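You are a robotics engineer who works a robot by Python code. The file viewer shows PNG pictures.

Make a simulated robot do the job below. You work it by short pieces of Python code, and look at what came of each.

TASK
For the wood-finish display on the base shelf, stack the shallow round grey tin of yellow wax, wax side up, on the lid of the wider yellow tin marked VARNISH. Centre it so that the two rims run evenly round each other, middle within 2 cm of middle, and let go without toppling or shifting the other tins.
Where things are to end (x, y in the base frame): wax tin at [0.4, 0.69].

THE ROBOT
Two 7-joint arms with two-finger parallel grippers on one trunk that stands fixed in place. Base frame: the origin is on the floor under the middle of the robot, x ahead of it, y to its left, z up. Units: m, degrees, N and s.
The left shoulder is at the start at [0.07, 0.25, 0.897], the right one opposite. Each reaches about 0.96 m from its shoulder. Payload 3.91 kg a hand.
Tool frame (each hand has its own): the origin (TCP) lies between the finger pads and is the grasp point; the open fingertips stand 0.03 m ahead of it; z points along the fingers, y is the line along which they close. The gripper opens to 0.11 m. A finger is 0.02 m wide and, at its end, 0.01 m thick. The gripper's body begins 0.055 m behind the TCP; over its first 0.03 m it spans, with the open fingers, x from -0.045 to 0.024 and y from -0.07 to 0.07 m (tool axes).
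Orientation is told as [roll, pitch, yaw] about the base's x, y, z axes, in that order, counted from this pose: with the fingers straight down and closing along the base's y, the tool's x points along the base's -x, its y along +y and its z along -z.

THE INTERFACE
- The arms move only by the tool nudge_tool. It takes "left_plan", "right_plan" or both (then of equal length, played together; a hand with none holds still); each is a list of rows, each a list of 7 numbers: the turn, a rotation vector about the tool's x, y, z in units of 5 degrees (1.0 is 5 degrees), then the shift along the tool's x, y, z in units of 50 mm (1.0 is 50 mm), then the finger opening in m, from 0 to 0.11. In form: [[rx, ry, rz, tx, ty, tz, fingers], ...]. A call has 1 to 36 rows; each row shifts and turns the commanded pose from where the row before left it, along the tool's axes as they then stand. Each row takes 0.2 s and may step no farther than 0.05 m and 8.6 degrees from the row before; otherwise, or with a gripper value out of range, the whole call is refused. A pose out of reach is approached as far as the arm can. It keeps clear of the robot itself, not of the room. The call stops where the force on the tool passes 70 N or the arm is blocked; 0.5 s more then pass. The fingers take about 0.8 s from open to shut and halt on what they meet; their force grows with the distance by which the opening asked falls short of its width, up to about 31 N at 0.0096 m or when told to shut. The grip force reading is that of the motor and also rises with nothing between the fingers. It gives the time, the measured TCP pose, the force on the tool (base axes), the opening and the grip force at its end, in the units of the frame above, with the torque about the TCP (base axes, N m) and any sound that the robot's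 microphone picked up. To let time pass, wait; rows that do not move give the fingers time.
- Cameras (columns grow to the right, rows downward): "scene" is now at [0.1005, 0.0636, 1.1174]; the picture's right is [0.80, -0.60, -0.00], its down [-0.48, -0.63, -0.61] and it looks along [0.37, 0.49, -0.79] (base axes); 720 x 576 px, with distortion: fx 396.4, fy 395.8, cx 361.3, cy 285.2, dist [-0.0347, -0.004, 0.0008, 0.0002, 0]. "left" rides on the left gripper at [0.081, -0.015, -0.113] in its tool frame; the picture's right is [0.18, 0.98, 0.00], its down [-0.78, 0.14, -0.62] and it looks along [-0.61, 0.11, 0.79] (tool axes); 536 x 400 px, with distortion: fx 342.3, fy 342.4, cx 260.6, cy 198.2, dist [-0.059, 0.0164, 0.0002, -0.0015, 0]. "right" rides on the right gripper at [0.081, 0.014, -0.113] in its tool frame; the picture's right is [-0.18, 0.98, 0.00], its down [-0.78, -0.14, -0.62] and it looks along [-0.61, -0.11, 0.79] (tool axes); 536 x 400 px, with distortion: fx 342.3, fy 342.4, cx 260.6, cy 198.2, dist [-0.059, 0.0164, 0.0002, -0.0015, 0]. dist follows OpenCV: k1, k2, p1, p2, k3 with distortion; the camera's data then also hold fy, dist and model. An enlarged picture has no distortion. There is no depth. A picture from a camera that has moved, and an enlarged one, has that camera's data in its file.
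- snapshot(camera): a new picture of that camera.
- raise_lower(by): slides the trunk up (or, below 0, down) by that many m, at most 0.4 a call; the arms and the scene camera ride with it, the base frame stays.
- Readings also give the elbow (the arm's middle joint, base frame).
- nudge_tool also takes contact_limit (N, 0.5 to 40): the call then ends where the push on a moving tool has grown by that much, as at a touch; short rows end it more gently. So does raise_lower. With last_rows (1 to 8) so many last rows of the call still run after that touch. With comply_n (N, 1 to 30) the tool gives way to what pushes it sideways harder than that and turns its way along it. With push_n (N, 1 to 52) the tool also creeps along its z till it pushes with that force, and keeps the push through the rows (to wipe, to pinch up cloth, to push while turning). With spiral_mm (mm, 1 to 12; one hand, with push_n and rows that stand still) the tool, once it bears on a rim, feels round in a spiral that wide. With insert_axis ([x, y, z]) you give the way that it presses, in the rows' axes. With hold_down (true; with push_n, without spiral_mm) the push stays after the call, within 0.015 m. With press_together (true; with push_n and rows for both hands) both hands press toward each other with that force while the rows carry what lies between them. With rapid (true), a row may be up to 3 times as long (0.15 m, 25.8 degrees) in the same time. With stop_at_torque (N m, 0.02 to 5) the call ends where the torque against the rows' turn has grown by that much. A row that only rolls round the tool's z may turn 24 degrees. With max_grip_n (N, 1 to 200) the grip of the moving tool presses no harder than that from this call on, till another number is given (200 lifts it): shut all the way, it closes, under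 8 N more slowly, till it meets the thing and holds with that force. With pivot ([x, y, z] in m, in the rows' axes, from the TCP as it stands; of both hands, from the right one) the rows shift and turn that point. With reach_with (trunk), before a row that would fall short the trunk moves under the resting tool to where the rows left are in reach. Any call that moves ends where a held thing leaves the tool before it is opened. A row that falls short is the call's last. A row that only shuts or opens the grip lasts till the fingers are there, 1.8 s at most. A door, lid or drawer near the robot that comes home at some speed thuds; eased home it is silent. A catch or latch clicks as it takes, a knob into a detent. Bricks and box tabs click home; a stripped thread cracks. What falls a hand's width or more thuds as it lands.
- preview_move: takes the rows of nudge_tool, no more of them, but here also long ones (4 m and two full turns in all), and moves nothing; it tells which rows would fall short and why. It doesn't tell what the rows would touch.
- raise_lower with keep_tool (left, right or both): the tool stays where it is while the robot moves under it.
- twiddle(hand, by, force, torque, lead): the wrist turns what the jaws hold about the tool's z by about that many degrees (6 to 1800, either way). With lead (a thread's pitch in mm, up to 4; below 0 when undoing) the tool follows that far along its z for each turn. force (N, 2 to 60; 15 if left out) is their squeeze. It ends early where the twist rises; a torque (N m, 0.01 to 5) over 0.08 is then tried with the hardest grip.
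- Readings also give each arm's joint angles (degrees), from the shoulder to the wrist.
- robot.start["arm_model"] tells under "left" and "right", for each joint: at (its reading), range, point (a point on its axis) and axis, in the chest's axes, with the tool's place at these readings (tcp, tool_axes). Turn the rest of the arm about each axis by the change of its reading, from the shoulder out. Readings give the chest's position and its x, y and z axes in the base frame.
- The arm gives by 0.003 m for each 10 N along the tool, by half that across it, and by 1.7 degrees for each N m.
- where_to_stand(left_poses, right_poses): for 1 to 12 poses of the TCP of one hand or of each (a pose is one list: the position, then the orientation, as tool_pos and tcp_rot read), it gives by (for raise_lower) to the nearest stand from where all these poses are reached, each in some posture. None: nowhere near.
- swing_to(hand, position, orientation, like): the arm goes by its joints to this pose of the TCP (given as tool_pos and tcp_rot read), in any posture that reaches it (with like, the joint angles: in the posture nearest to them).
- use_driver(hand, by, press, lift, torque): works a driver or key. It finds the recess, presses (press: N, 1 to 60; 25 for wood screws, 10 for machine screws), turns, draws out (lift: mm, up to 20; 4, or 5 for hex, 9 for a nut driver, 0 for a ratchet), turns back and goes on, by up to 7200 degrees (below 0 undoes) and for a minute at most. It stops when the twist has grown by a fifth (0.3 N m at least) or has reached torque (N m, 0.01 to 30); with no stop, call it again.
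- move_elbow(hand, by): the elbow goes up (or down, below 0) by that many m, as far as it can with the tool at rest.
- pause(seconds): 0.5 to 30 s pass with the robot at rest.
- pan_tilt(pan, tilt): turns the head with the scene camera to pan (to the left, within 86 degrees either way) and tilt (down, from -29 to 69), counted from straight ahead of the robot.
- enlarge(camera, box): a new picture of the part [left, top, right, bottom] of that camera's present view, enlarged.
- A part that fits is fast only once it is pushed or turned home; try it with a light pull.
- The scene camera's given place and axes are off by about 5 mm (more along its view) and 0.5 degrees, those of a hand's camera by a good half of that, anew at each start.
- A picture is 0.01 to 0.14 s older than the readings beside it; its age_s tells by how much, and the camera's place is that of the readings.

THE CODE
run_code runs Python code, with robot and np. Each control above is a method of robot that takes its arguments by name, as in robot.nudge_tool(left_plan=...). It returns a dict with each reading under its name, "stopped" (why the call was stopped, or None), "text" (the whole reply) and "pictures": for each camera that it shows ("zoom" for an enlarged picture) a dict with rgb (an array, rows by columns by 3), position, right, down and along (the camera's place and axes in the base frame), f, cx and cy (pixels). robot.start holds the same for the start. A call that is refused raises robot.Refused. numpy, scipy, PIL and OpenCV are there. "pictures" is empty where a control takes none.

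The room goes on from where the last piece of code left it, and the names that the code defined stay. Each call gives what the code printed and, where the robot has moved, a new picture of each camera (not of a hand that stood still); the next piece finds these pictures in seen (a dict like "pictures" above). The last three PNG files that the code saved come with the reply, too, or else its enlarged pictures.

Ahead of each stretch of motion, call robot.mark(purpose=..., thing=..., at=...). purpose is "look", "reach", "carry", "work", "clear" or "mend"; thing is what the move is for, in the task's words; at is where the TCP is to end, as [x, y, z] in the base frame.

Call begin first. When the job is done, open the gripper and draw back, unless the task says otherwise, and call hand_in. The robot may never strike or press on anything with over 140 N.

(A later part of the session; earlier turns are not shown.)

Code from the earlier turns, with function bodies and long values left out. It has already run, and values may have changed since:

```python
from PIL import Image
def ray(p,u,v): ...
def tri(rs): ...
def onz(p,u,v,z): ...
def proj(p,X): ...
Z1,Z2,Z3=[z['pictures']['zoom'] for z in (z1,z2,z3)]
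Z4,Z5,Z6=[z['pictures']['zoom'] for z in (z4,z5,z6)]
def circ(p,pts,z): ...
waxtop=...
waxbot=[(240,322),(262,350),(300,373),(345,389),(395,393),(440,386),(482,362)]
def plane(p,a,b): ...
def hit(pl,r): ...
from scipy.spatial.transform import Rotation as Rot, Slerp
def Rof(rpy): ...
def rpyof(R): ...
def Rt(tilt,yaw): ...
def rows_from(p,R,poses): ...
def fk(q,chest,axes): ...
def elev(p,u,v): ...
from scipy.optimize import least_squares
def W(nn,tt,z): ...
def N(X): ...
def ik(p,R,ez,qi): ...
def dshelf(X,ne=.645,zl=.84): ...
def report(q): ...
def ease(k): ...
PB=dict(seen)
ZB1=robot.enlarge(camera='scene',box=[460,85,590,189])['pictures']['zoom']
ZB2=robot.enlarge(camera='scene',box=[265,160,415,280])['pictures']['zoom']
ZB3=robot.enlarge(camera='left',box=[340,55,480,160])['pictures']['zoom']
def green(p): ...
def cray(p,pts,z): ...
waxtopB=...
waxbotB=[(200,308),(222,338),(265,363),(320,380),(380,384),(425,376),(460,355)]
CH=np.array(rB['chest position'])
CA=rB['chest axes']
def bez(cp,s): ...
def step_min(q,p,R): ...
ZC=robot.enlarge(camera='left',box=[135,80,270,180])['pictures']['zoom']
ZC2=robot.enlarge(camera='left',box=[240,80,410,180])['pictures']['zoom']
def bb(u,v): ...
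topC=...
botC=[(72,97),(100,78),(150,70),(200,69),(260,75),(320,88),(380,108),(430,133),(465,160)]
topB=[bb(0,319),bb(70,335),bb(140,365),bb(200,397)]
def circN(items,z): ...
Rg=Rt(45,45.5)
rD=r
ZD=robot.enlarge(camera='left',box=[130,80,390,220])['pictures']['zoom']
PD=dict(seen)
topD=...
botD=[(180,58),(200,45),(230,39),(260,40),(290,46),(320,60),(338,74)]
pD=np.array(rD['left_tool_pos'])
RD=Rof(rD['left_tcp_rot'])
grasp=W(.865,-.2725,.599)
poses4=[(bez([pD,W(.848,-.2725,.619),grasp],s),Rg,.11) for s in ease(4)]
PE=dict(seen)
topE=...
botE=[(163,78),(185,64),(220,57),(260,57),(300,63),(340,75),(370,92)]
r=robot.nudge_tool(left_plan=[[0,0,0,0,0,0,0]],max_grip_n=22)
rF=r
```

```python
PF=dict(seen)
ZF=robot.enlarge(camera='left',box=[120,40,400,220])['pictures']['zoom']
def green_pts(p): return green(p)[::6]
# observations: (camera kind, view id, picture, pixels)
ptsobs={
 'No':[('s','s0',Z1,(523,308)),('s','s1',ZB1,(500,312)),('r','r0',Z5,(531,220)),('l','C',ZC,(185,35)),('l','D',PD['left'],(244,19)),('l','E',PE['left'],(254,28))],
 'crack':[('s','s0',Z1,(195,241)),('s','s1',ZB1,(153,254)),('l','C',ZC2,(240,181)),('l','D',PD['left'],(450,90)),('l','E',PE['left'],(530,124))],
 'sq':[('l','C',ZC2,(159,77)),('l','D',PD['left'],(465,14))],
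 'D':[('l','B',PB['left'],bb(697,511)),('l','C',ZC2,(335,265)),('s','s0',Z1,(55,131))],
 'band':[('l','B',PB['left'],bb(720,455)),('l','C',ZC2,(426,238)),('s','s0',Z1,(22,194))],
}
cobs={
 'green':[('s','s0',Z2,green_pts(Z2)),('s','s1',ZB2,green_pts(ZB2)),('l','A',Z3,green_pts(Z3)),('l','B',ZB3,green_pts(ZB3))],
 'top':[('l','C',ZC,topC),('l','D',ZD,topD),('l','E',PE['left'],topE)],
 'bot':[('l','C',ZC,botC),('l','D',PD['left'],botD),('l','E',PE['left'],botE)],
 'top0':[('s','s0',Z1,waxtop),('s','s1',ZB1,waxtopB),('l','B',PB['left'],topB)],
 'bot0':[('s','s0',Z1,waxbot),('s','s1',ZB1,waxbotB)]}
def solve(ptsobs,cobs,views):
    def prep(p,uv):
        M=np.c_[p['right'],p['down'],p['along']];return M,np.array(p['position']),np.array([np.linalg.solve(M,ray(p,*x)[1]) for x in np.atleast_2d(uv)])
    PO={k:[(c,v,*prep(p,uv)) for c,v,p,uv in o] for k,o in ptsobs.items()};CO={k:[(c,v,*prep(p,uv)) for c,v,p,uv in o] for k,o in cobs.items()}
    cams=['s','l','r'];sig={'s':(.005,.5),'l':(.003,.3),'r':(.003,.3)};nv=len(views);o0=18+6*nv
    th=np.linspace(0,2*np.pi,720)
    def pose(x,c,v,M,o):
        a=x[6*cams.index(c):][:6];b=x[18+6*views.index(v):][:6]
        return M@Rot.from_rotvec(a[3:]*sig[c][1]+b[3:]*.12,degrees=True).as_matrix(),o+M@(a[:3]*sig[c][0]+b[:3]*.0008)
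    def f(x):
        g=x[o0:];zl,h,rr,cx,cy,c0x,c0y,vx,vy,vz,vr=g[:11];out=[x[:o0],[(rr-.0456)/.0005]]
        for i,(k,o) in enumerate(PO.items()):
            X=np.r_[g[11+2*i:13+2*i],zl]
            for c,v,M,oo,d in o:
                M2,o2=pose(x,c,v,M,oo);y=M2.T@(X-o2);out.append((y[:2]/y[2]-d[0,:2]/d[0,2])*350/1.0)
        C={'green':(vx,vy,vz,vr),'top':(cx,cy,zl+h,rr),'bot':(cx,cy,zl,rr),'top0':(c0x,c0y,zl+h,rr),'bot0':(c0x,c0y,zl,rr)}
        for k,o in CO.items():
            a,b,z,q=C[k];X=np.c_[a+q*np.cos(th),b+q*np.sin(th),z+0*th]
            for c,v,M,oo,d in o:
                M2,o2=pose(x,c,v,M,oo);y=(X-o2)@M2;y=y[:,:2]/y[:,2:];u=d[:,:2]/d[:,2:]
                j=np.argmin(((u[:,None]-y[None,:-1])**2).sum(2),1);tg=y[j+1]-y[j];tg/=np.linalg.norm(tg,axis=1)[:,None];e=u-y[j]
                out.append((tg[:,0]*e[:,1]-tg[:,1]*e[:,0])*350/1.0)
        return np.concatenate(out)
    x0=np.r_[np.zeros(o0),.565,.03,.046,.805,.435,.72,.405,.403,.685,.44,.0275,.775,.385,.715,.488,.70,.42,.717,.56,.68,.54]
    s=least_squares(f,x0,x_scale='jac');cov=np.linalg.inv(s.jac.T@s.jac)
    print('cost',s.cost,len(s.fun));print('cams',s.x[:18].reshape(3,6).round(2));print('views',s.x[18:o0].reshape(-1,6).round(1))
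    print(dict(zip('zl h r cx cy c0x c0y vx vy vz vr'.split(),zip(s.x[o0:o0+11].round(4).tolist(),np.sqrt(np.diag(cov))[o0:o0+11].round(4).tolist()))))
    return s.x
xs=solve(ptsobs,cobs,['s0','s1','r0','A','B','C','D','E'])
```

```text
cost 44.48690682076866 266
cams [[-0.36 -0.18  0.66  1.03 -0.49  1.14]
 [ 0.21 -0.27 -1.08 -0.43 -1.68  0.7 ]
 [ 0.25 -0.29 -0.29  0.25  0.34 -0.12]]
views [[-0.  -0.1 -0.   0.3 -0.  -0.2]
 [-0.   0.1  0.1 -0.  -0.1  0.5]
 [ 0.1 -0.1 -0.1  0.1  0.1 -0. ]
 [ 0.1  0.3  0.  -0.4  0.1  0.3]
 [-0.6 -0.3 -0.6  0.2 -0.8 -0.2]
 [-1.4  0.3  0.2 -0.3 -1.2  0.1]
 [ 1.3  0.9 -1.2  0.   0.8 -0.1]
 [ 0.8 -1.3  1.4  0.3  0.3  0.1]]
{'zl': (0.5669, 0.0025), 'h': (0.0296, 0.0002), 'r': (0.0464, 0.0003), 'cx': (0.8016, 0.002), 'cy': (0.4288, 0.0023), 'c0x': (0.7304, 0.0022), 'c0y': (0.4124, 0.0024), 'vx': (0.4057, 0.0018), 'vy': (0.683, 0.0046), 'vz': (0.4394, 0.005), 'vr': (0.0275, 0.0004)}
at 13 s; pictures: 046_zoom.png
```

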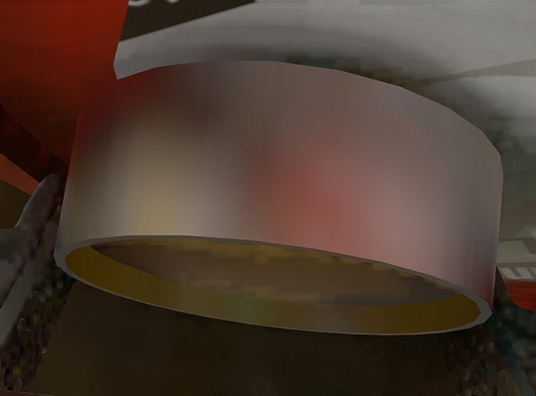

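```python
from scipy.interpolate import PchipInterpolator
pF=np.array(rF['left_tool_pos']);RF=Rof(rF['left_tcp_rot'])
hover=np.array([.402,.683,.512]);print(N(hover))
wp=np.array([pF,W(.860,-.268,.622),W(.825,-.225,.638),W(.775,-.09,.640),W(.762,.03,.630),W(.762,.135,.585),W(.767,.182,.540),hover])
L=np.r_[0,np.cumsum(np.linalg.norm(np.diff(wp,axis=0),axis=1))];sp=PchipInterpolator(L/L[-1],wp)
k=20;s=np.arange(1,k+1)/k;s=.2*s+.8*(3*s**2-2*s**3)
poses5=[(sp(x),Rg,0.0) for x in s]
rows5=rows_from(pF,RF,poses5)
print(np.linalg.norm(np.array(rows5)[:,3:6],axis=1).round(2))
q=np.array(rF['left_joint angles']);ok=True
for i,(p,Rr,g) in enumerate(poses5):
    q=step_min(q,p,Rr);ok&=dshelf(fk(q,CH,CA)[2][3])>.1
    if i%2: print(q.round(0),report(q))
pv=robot.preview_move(left_plan=rows5)['text'];print(pv,ok)
if ok and 'every row is in reach' in pv:
    robot.mark(purpose='carry',thing='wax tin',at=[float(v) for v in hover])
    r=robot.nudge_tool(left_plan=rows5);print(r['text']);rG=r
```

```text
[0.76914046 0.19109149 0.512     ]
[0.2  0.26 0.35 0.56 0.57 0.63 0.71 0.75 0.75 0.78 0.78 0.75 0.74 0.71
 0.64 0.58 0.51 0.38 0.3  0.18]
[ 83.  43. -77.  75.  39. -85.  76.] tcp [ 0.859 -0.267  0.623] elb [0.623 0.087 0.72 ] wr [ 0.725 -0.267  0.757] d_elb 0.122 d_fore 0.083 d_body 0.108
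[ 83.  48. -77.  85.  40. -89.  79.] tcp [ 0.832 -0.234  0.637] elb [0.625 0.126 0.724] wr [ 0.698 -0.234  0.771] d_elb 0.117 d_fore 0.069 d_body 0.093
[ 82.  56. -76.  97.  41. -92.  82.] tcp [ 0.802 -0.183  0.639] elb [0.621 0.182 0.725] wr [ 0.668 -0.182  0.773] d_elb 0.117 d_fore 0.067 d_body 0.091
[ 80.  67. -75. 108.  43. -92.  83.] tcp [ 0.781 -0.113  0.64 ] elb [0.604 0.253 0.73 ] wr [ 0.646 -0.112  0.774] d_elb 0.117 d_fore 0.066 d_body 0.090
[ 79.  78. -75. 117.  45. -89.  82.] tcp [ 0.766 -0.037  0.638] elb [0.571 0.327 0.741] wr [ 0.632 -0.037  0.772] d_elb 0.124 d_fore 0.069 d_body 0.093
[ 77.  91. -76. 122.  47. -81.  80.] tcp [0.762 0.038 0.629] elb [0.523 0.394 0.756] wr [0.627 0.038 0.763] d_elb 0.148 d_fore 0.079 d_body 0.102
[ 74. 101. -79. 123.  46. -71.  78.] tcp [0.761 0.106 0.602] elb [0.472 0.441 0.774] wr [0.626 0.106 0.737] d_elb 0.186 d_fore 0.105 d_body 0.128
[ 72. 107. -85. 122.  43. -61.  79.] tcp [0.764 0.157 0.569] elb [0.438 0.463 0.787] wr [0.629 0.157 0.703] d_elb 0.213 d_fore 0.132 d_body 0.161
[ 70. 109. -90. 120.  38. -54.  81.] tcp [0.767 0.184 0.535] elb [0.429 0.468 0.792] wr [0.633 0.184 0.669] d_elb 0.221 d_fore 0.153 d_body 0.196
[ 70. 108. -93. 119.  35. -51.  84.] tcp [0.769 0.191 0.512] elb [0.433 0.466 0.791] wr [0.635 0.191 0.646] d_elb 0.218 d_fore 0.164 d_body 0.218
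every row is in reach True
time: 18.4
left_tool_pos: [0.4039, 0.6812, 0.5105]
left_tcp_rot: [0.0, -45.1, 45.5]
left_force: [0.3, 0.2, -2.3]
left_torque: [0.0, -0.01, 0.02]
left_grip_width: 0.0889
left_finger_force: 21.1
left_joint angles: [69.6, 108.2, -93.4, 119.3, 33.6, -51.3, 85.1]
left_elbow: [-0.0303, 0.6339, 0.7931]
right_tool_pos: [0.638, 0.0632, 0.6887]
right_tcp_rot: [-0.2, 0.1, -0.1]
right_force: [0.2, 0.8, 0.2]
right_torque: [0.0, -0.02, 0.02]
right_grip_width: 0.1102
right_finger_force: 0.1
right_joint angles: [92.9, 3.5, -74.6, 69.2, -92.9, 105.5, -114.2]
right_elbow: [0.4683, -0.2536, 0.7849]
left joints allow a turn about the tool's z of: [360.0, -150.0]
trunk travel left (down, up): [-0.192, 0.748]
chest position: [0.0015, 0.0018, 0.7574]
chest axes: [[1.0, 0.0, -0.0031], [0.0, 1.0, -0.0024], [0.0031, 0.0024, 1.0]]
head pan, tilt: [52.9, 52.2]
at 18 s; pictures: scene, left
```

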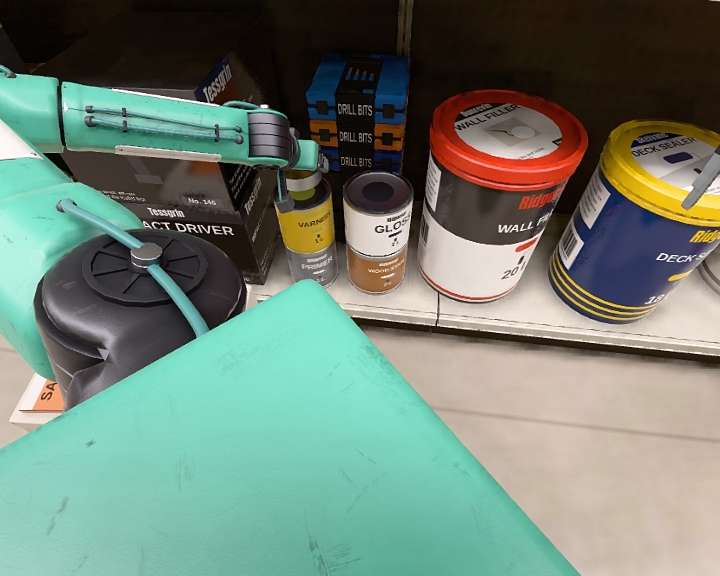

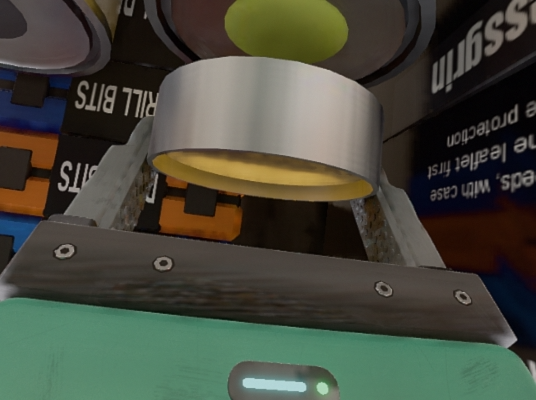

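```python
PG=dict(seen)
ZG=robot.enlarge(camera='left',box=[200,0,380,90])['pictures']['zoom']
ZG2=robot.enlarge(camera='scene',box=[250,140,370,236])['pictures']['zoom']
Image.fromarray(PG['left']['rgb'][0:210,130:450]).resize((960,630),Image.BICUBIC).save('g.png')
Image.fromarray(ZG['rgb']).save('g1.png');Image.fromarray(ZG2['rgb']).save('g2.png')
```

```text
at 18 s; pictures: g.png, g1.png, g2.png
```

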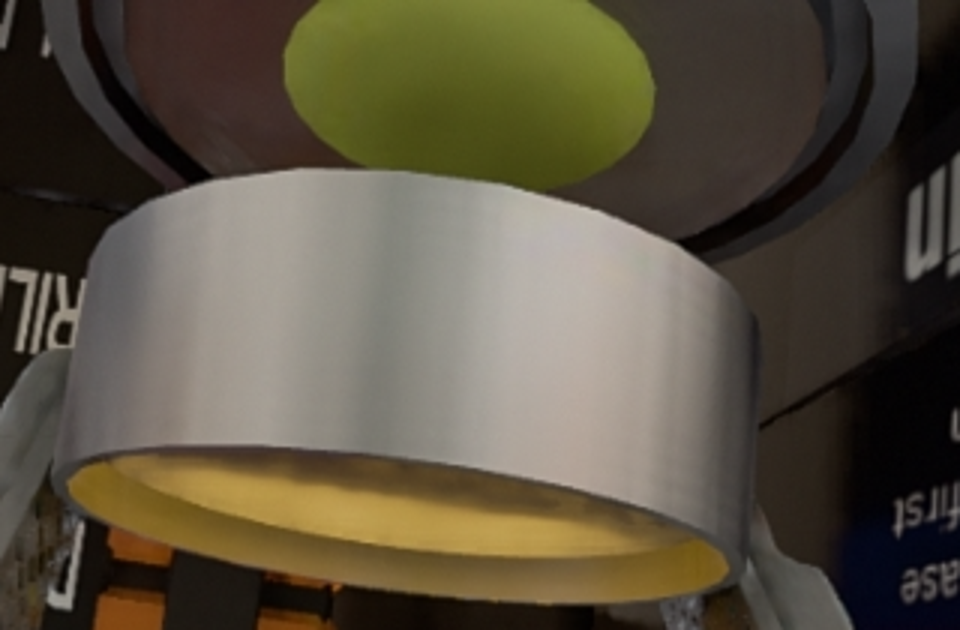

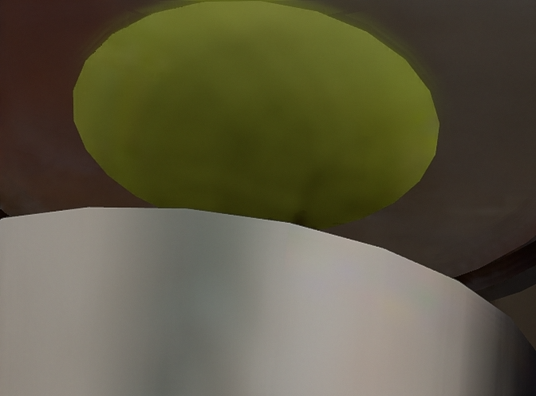

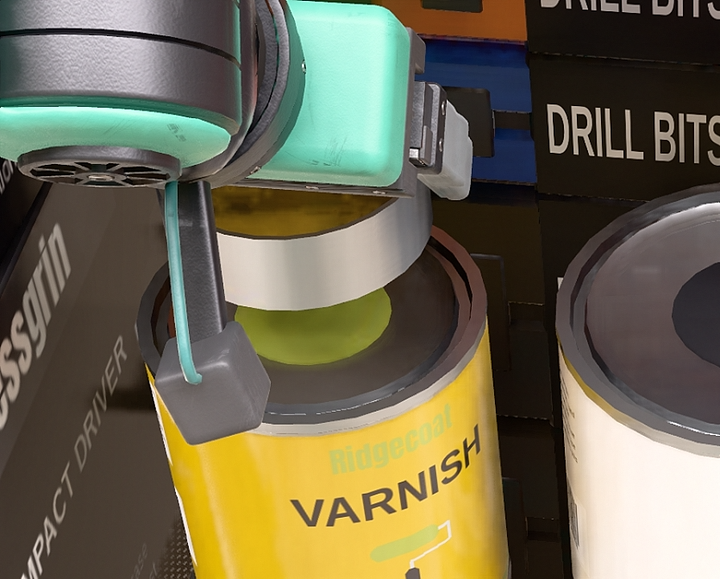

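```python
greenG=[(73,108),(85,62),(125,25),(190,3),(260,2),(330,17),(390,48),(428,90),(439,128),(425,172),(385,207),(340,223),(135,196),(95,160)]
cobs['green'].append(('l','G',ZG,greenG))
views=['s0','s1','r0','A','B','C','D','E','G']
xs=solve(ptsobs,cobs,views)
def corr(p,c='l',v=None):
    sg={'s':(.005,.5),'l':(.003,.3)}[c];a=xs[6*['s','l'].index(c):][:6];b=xs[18+6*views.index(v):][:6] if v else np.zeros(6)
    M=np.c_[p['right'],p['down'],p['along']];M2=M@Rot.from_rotvec(a[3:]*sg[1]+b[3:]*.12,degrees=True).as_matrix()
    q=dict(p);q.update(position=p['position']+M@(a[:3]*sg[0]+b[:3]*.0008),right=M2[:,0],down=M2[:,1],along=M2[:,2]);return q
def gg(u,v): return (130+(u+.5)/3-.5,(v+.5)/3-.5)
botG=[gg(*x) for x in [(110,227),(160,196),(220,177),(300,168),(400,171),(500,183),(590,207),(680,246),(735,288)]]
topG=[gg(*x) for x in [(53,480),(75,458),(150,447),(280,446),(420,458),(560,482),(680,520),(738,560),(720,590),(620,603),(480,598),(330,581),(190,551),(90,515)]]
rimG=[gg(*x) for x in [(44,10),(62,70),(105,135),(160,185),(740,255),(830,205),(890,145),(917,70)]]
LG=corr(PG['left'],'l','G')
for z in (.474,.476,.478,.48): print('bot',z,circ(LG,botG,z))
for z in (.505,.506,.507,.508): print('top',z,circ(LG,topG,z))
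for z in (.43,.433,.436,.439): print('lid',z,circ(corr(ZG,'l','G'),greenG,z),circ(LG,rimG,z))
```

```text
cost 46.135084842400495 286
cams [[-0.42  0.    0.46  0.93 -0.58  1.03]
 [ 0.13 -0.76 -0.89 -0.41 -1.23  0.57]
 [ 0.17 -0.35 -0.24  0.28  0.25 -0.17]]
views [[-0.  -0.2 -0.1  0.4 -0.  -0.2]
 [-0.   0.2  0.1 -0.1 -0.1  0.5]
 [ 0.  -0.1 -0.1  0.1  0.1 -0.1]
 [ 0.1  0.3 -0.  -0.3  0.1  0.2]
 [-0.5 -0.2 -1.   0.2 -0.5 -0.2]
 [-1.5  0.3 -0.  -0.3 -1.2  0.2]
 [ 1.3  0.8 -1.2  0.   0.8 -0. ]
 [ 1.  -1.4  1.5  0.3  0.4  0.2]
 [-0.5  0.1  0.4 -0.  -0.2 -0.1]]
{'zl': (0.5651, 0.0021), 'h': (0.0297, 0.0002), 'r': (0.0465, 0.0003), 'cx': (0.8021, 0.0018), 'cy': (0.4296, 0.0022), 'c0x': (0.7306, 0.002), 'c0y': (0.413, 0.0024), 'vx': (0.4045, 0.0016), 'vy': (0.6844, 0.0024), 'vz': (0.4367, 0.0025), 'vr': (0.0278, 0.0003)}
bot 0.474 (array([0.409 , 0.6866]), np.float64(0.0481), np.float64(0.00011))
bot 0.476 (array([0.4057, 0.6825]), np.float64(0.0464), np.float64(0.00011))
bot 0.478 (array([0.4025, 0.6784]), np.float64(0.0447), np.float64(0.0001))
bot 0.48 (array([0.3992, 0.6743]), np.float64(0.043), np.float64(0.0001))
top 0.505 (array([0.4086, 0.6864]), np.float64(0.0493), np.float64(0.00107))
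top 0.506 (array([0.4049, 0.6818]), np.float64(0.0474), np.float64(0.00103))
top 0.507 (array([0.4013, 0.6773]), np.float64(0.0454), np.float64(0.00099))
top 0.508 (array([0.3977, 0.6727]), np.float64(0.0435), np.float64(0.00095))
lid 0.43 (array([0.4108, 0.6925]), np.float64(0.0298), np.float64(0.00017)) (array([0.4139, 0.6964]), np.float64(0.0681), np.float64(0.00039))
lid 0.433 (array([0.408 , 0.6889]), np.float64(0.0289), np.float64(0.00016)) (array([0.411 , 0.6927]), np.float64(0.0661), np.float64(0.00037))
lid 0.436 (array([0.4052, 0.6853]), np.float64(0.028), np.float64(0.00016)) (array([0.4081, 0.6889]), np.float64(0.0641), np.float64(0.00036))
lid 0.439 (array([0.4024, 0.6817]), np.float64(0.0271), np.float64(0.00015)) (array([0.4052, 0.6852]), np.float64(0.062), np.float64(0.00035))
at 18 s; pictures: none, as the robot has not moved
```

```python
pG=np.array(rG['left_tool_pos']);RG=Rof(rG['left_tcp_rot'])
place=np.array([.403,.6845,.471])
robot.mark(purpose='carry',thing='wax tin',at=[float(v) for v in place])
poses6=[(np.r_[place[:2],z],RG,0.0) for z in (.49,.478,.475,.473,.471,.469,.467,.465)]
r=robot.nudge_tool(left_plan=rows_from(pG,RG,poses6),contact_limit=3);print(r['text']);rH=r
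ZH2=robot.enlarge(camera='scene',box=[250,140,370,236])['pictures']['zoom']
```

```text
time: 21.3
left_tool_pos: [0.4027, 0.6842, 0.4709]
left_tcp_rot: [-0.1, -45.2, 45.5]
left_force: [-0.2, 0.4, -1.2]
left_torque: [-0.02, -0.05, 0.0]
left_grip_width: 0.0889
left_finger_force: 21.2
left_joint angles: [68.1, 105.5, -98.2, 116.8, 27.0, -48.4, 91.8]
left_elbow: [-0.0141, 0.642, 0.7869]
right_tool_pos: [0.6379, 0.0632, 0.6886]
right_tcp_rot: [-0.2, 0.1, -0.1]
right_force: [0.2, -0.2, -0.3]
right_torque: [0.01, -0.01, -0.03]
right_grip_width: 0.1102
right_finger_force: 0.1
right_joint angles: [92.9, 3.5, -74.6, 69.2, -92.9, 105.5, -114.2]
right_elbow: [0.4683, -0.2536, 0.7849]
left joints allow a turn about the tool's z of: [360.0, -90.0]
trunk travel left (down, up): [-0.192, 0.748]
chest position: [0.0014, 0.0018, 0.7573]
chest axes: [[1.0, 0.0, -0.0031], [0.0, 1.0, -0.0024], [0.0031, 0.0024, 1.0]]
head pan, tilt: [52.9, 52.2]
stopped in row 8 (left hand): the force on the tool changed by as much as was asked; the commanded pose now lies on the row's line, as far along as the tool got
at 21 s; pictures: scene, left, 053_zoom.png
```

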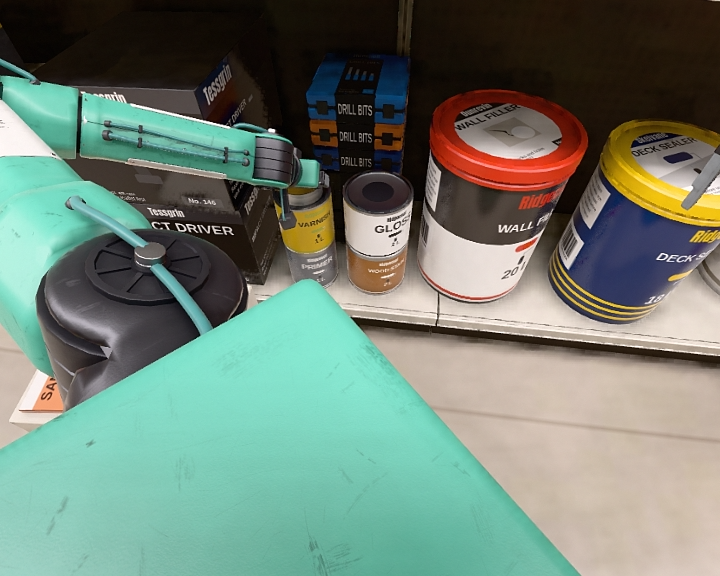

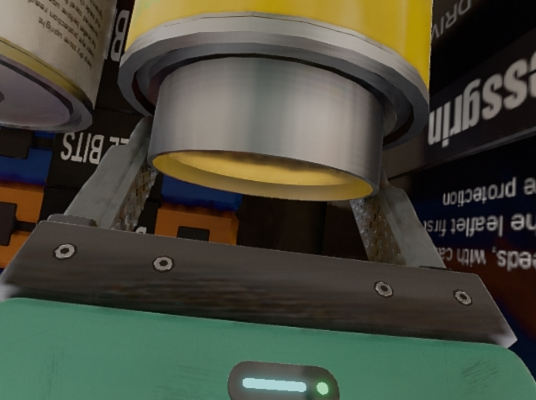

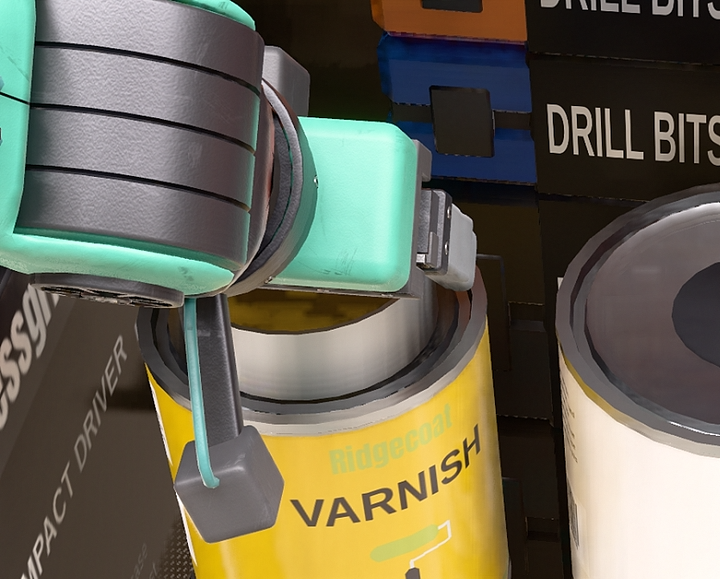

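```python
PH=dict(seen)
ZH=robot.enlarge(camera='left',box=[105,0,445,215])['pictures']['zoom']
Image.fromarray(ZH['rgb']).resize((1072,792),Image.BICUBIC).save('h.png')
```

```text
at 21 s; pictures: h.png
```

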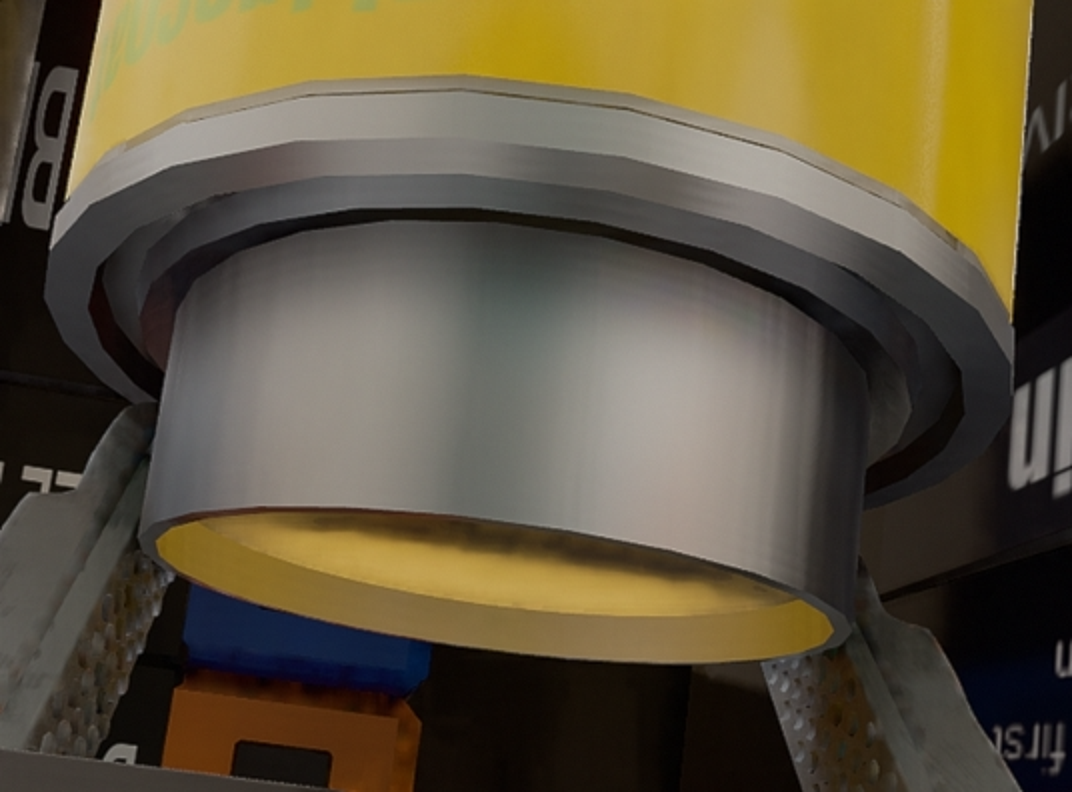

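```python
hh=lambda L:[((u+.5)/2-.5,(v+.5)/2-.5) for u,v in L]
rimH=hh([(52,250),(92,205),(170,168),(305,142),(462,138),(627,157),(778,199),(898,256),(976,320),(1008,380),(985,450),(930,490),(46,300),(70,350),(120,393)])
topH=hh([(140,538),(165,519),(215,509),(330,507),(450,517),(570,536),(690,562),(790,591),(848,626),(820,650),(720,663),(600,661),(470,648),(340,625),(230,594),(165,565)])
LH=corr(ZH,'l','G');a=circ(LH,rimH,.439);b=circ(LH,topH,.4668);print(a,b,np.linalg.norm(a[0]-b[0]))
if np.linalg.norm(a[0]-b[0])<.007:
    pH=np.array(rH['left_tool_pos']);RH=Rof(rH['left_tcp_rot'])
    end=W(.64,.185,.562)
    robot.mark(purpose='clear',thing='wax tin',at=[float(v) for v in end])
    poses7=[(bez([pH,pH+W(-.045,0,.07),end],s),RH,.11) for s in ease(7)]
    r=robot.nudge_tool(left_plan=[[0,0,0,0,0,0,.11]]+rows_from(pH,RH,poses7));print(r['text']);rI=r
    ZI=robot.enlarge(camera='left',box=[180,0,380,150])['pictures']['zoom']
    ZI2=robot.enlarge(camera='scene',box=[265,160,415,280])['pictures']['zoom']
```

```text
(array([0.4034, 0.684 ]), np.float64(0.0614), np.float64(0.00035)) (array([0.4014, 0.6807]), np.float64(0.0444), np.float64(0.00078)) 0.0038587562763150174
time: 23.6
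left_tool_pos: [0.316, 0.5863, 0.5615]
left_tcp_rot: [0.0, -45.1, 45.5]
left_force: [0.2, 0.8, 0.3]
left_torque: [0.0, 0.03, -0.02]
left_grip_width: 0.1096
left_finger_force: 0.1
left_joint angles: [69.3, 121.4, -90.9, 142.2, 32.5, -60.5, 89.4]
left_elbow: [-0.1101, 0.6034, 0.8221]
right_tool_pos: [0.6379, 0.0632, 0.6886]
right_tcp_rot: [-0.2, 0.1, -0.1]
right_force: [0.2, 0.8, -0.6]
right_torque: [0.03, 0.01, 0.0]
right_grip_width: 0.1102
right_finger_force: 0.1
right_joint angles: [92.9, 3.4, -74.7, 69.1, -92.9, 105.5, -114.3]
right_elbow: [0.4683, -0.2536, 0.7849]
left joints allow a turn about the tool's z of: [340.0, -130.0]
trunk travel left (down, up): [-0.192, 0.748]
chest position: [0.0011, 0.0015, 0.7574]
chest axes: [[1.0, -0.0001, -0.0027], [0.0, 1.0, -0.002], [0.0027, 0.002, 1.0]]
head pan, tilt: [52.9, 52.2]
at 24 s; pictures: scene, left, 057_zoom.png, 058_zoom.png
```

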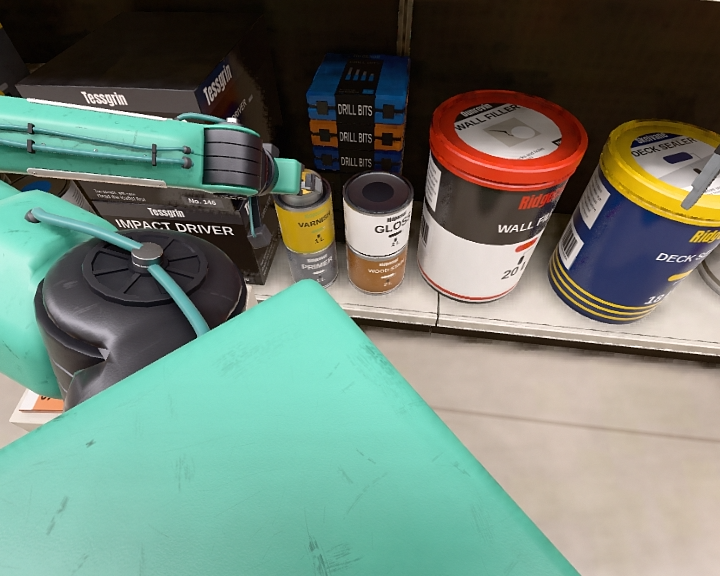

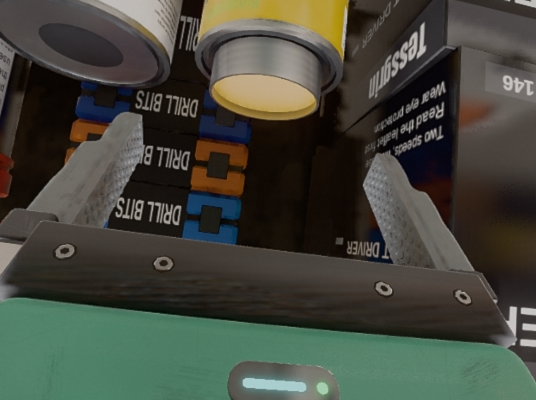

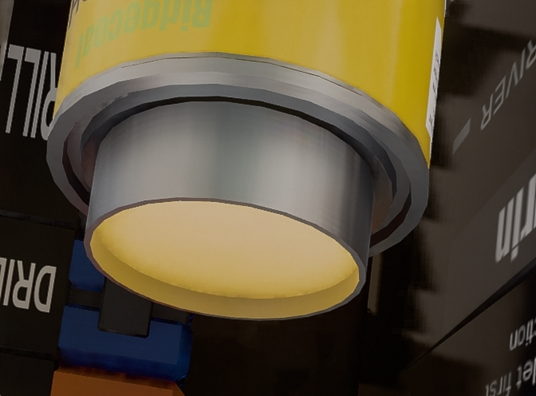

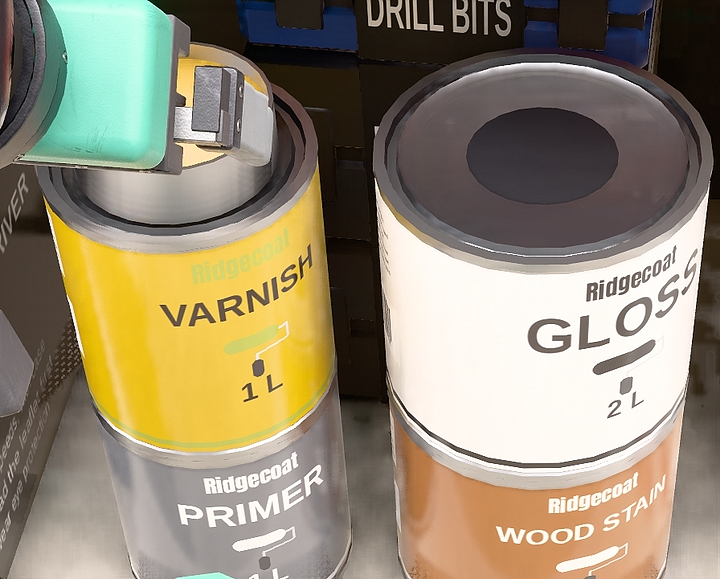

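```python
LI=corr(ZI,'l')
rimI=[(47,150),(58,117),(95,91),(150,75),(215,72),(285,84),(350,108),(400,145),(427,185),(420,222),(385,250),(55,185),(80,211)]
topI=[(84,240),(97,216),(140,202),(200,198),(260,205),(315,224),(352,250),(366,275),(350,301),(305,316),(245,320),(185,312),(130,292),(95,266)]
a=circ(LI,rimI,.439);b=circ(LI,topI,.4665);print(a,b,np.linalg.norm(a[0]-b[0]))
```

```text
(array([0.4042, 0.6853]), np.float64(0.0621), np.float64(0.00048)) (array([0.4025, 0.6827]), np.float64(0.0455), np.float64(0.00047)) 0.003106444913401841
at 24 s; pictures: none, as the robot has not moved
```

Request:
hand_in()

```text
Handed in.
```

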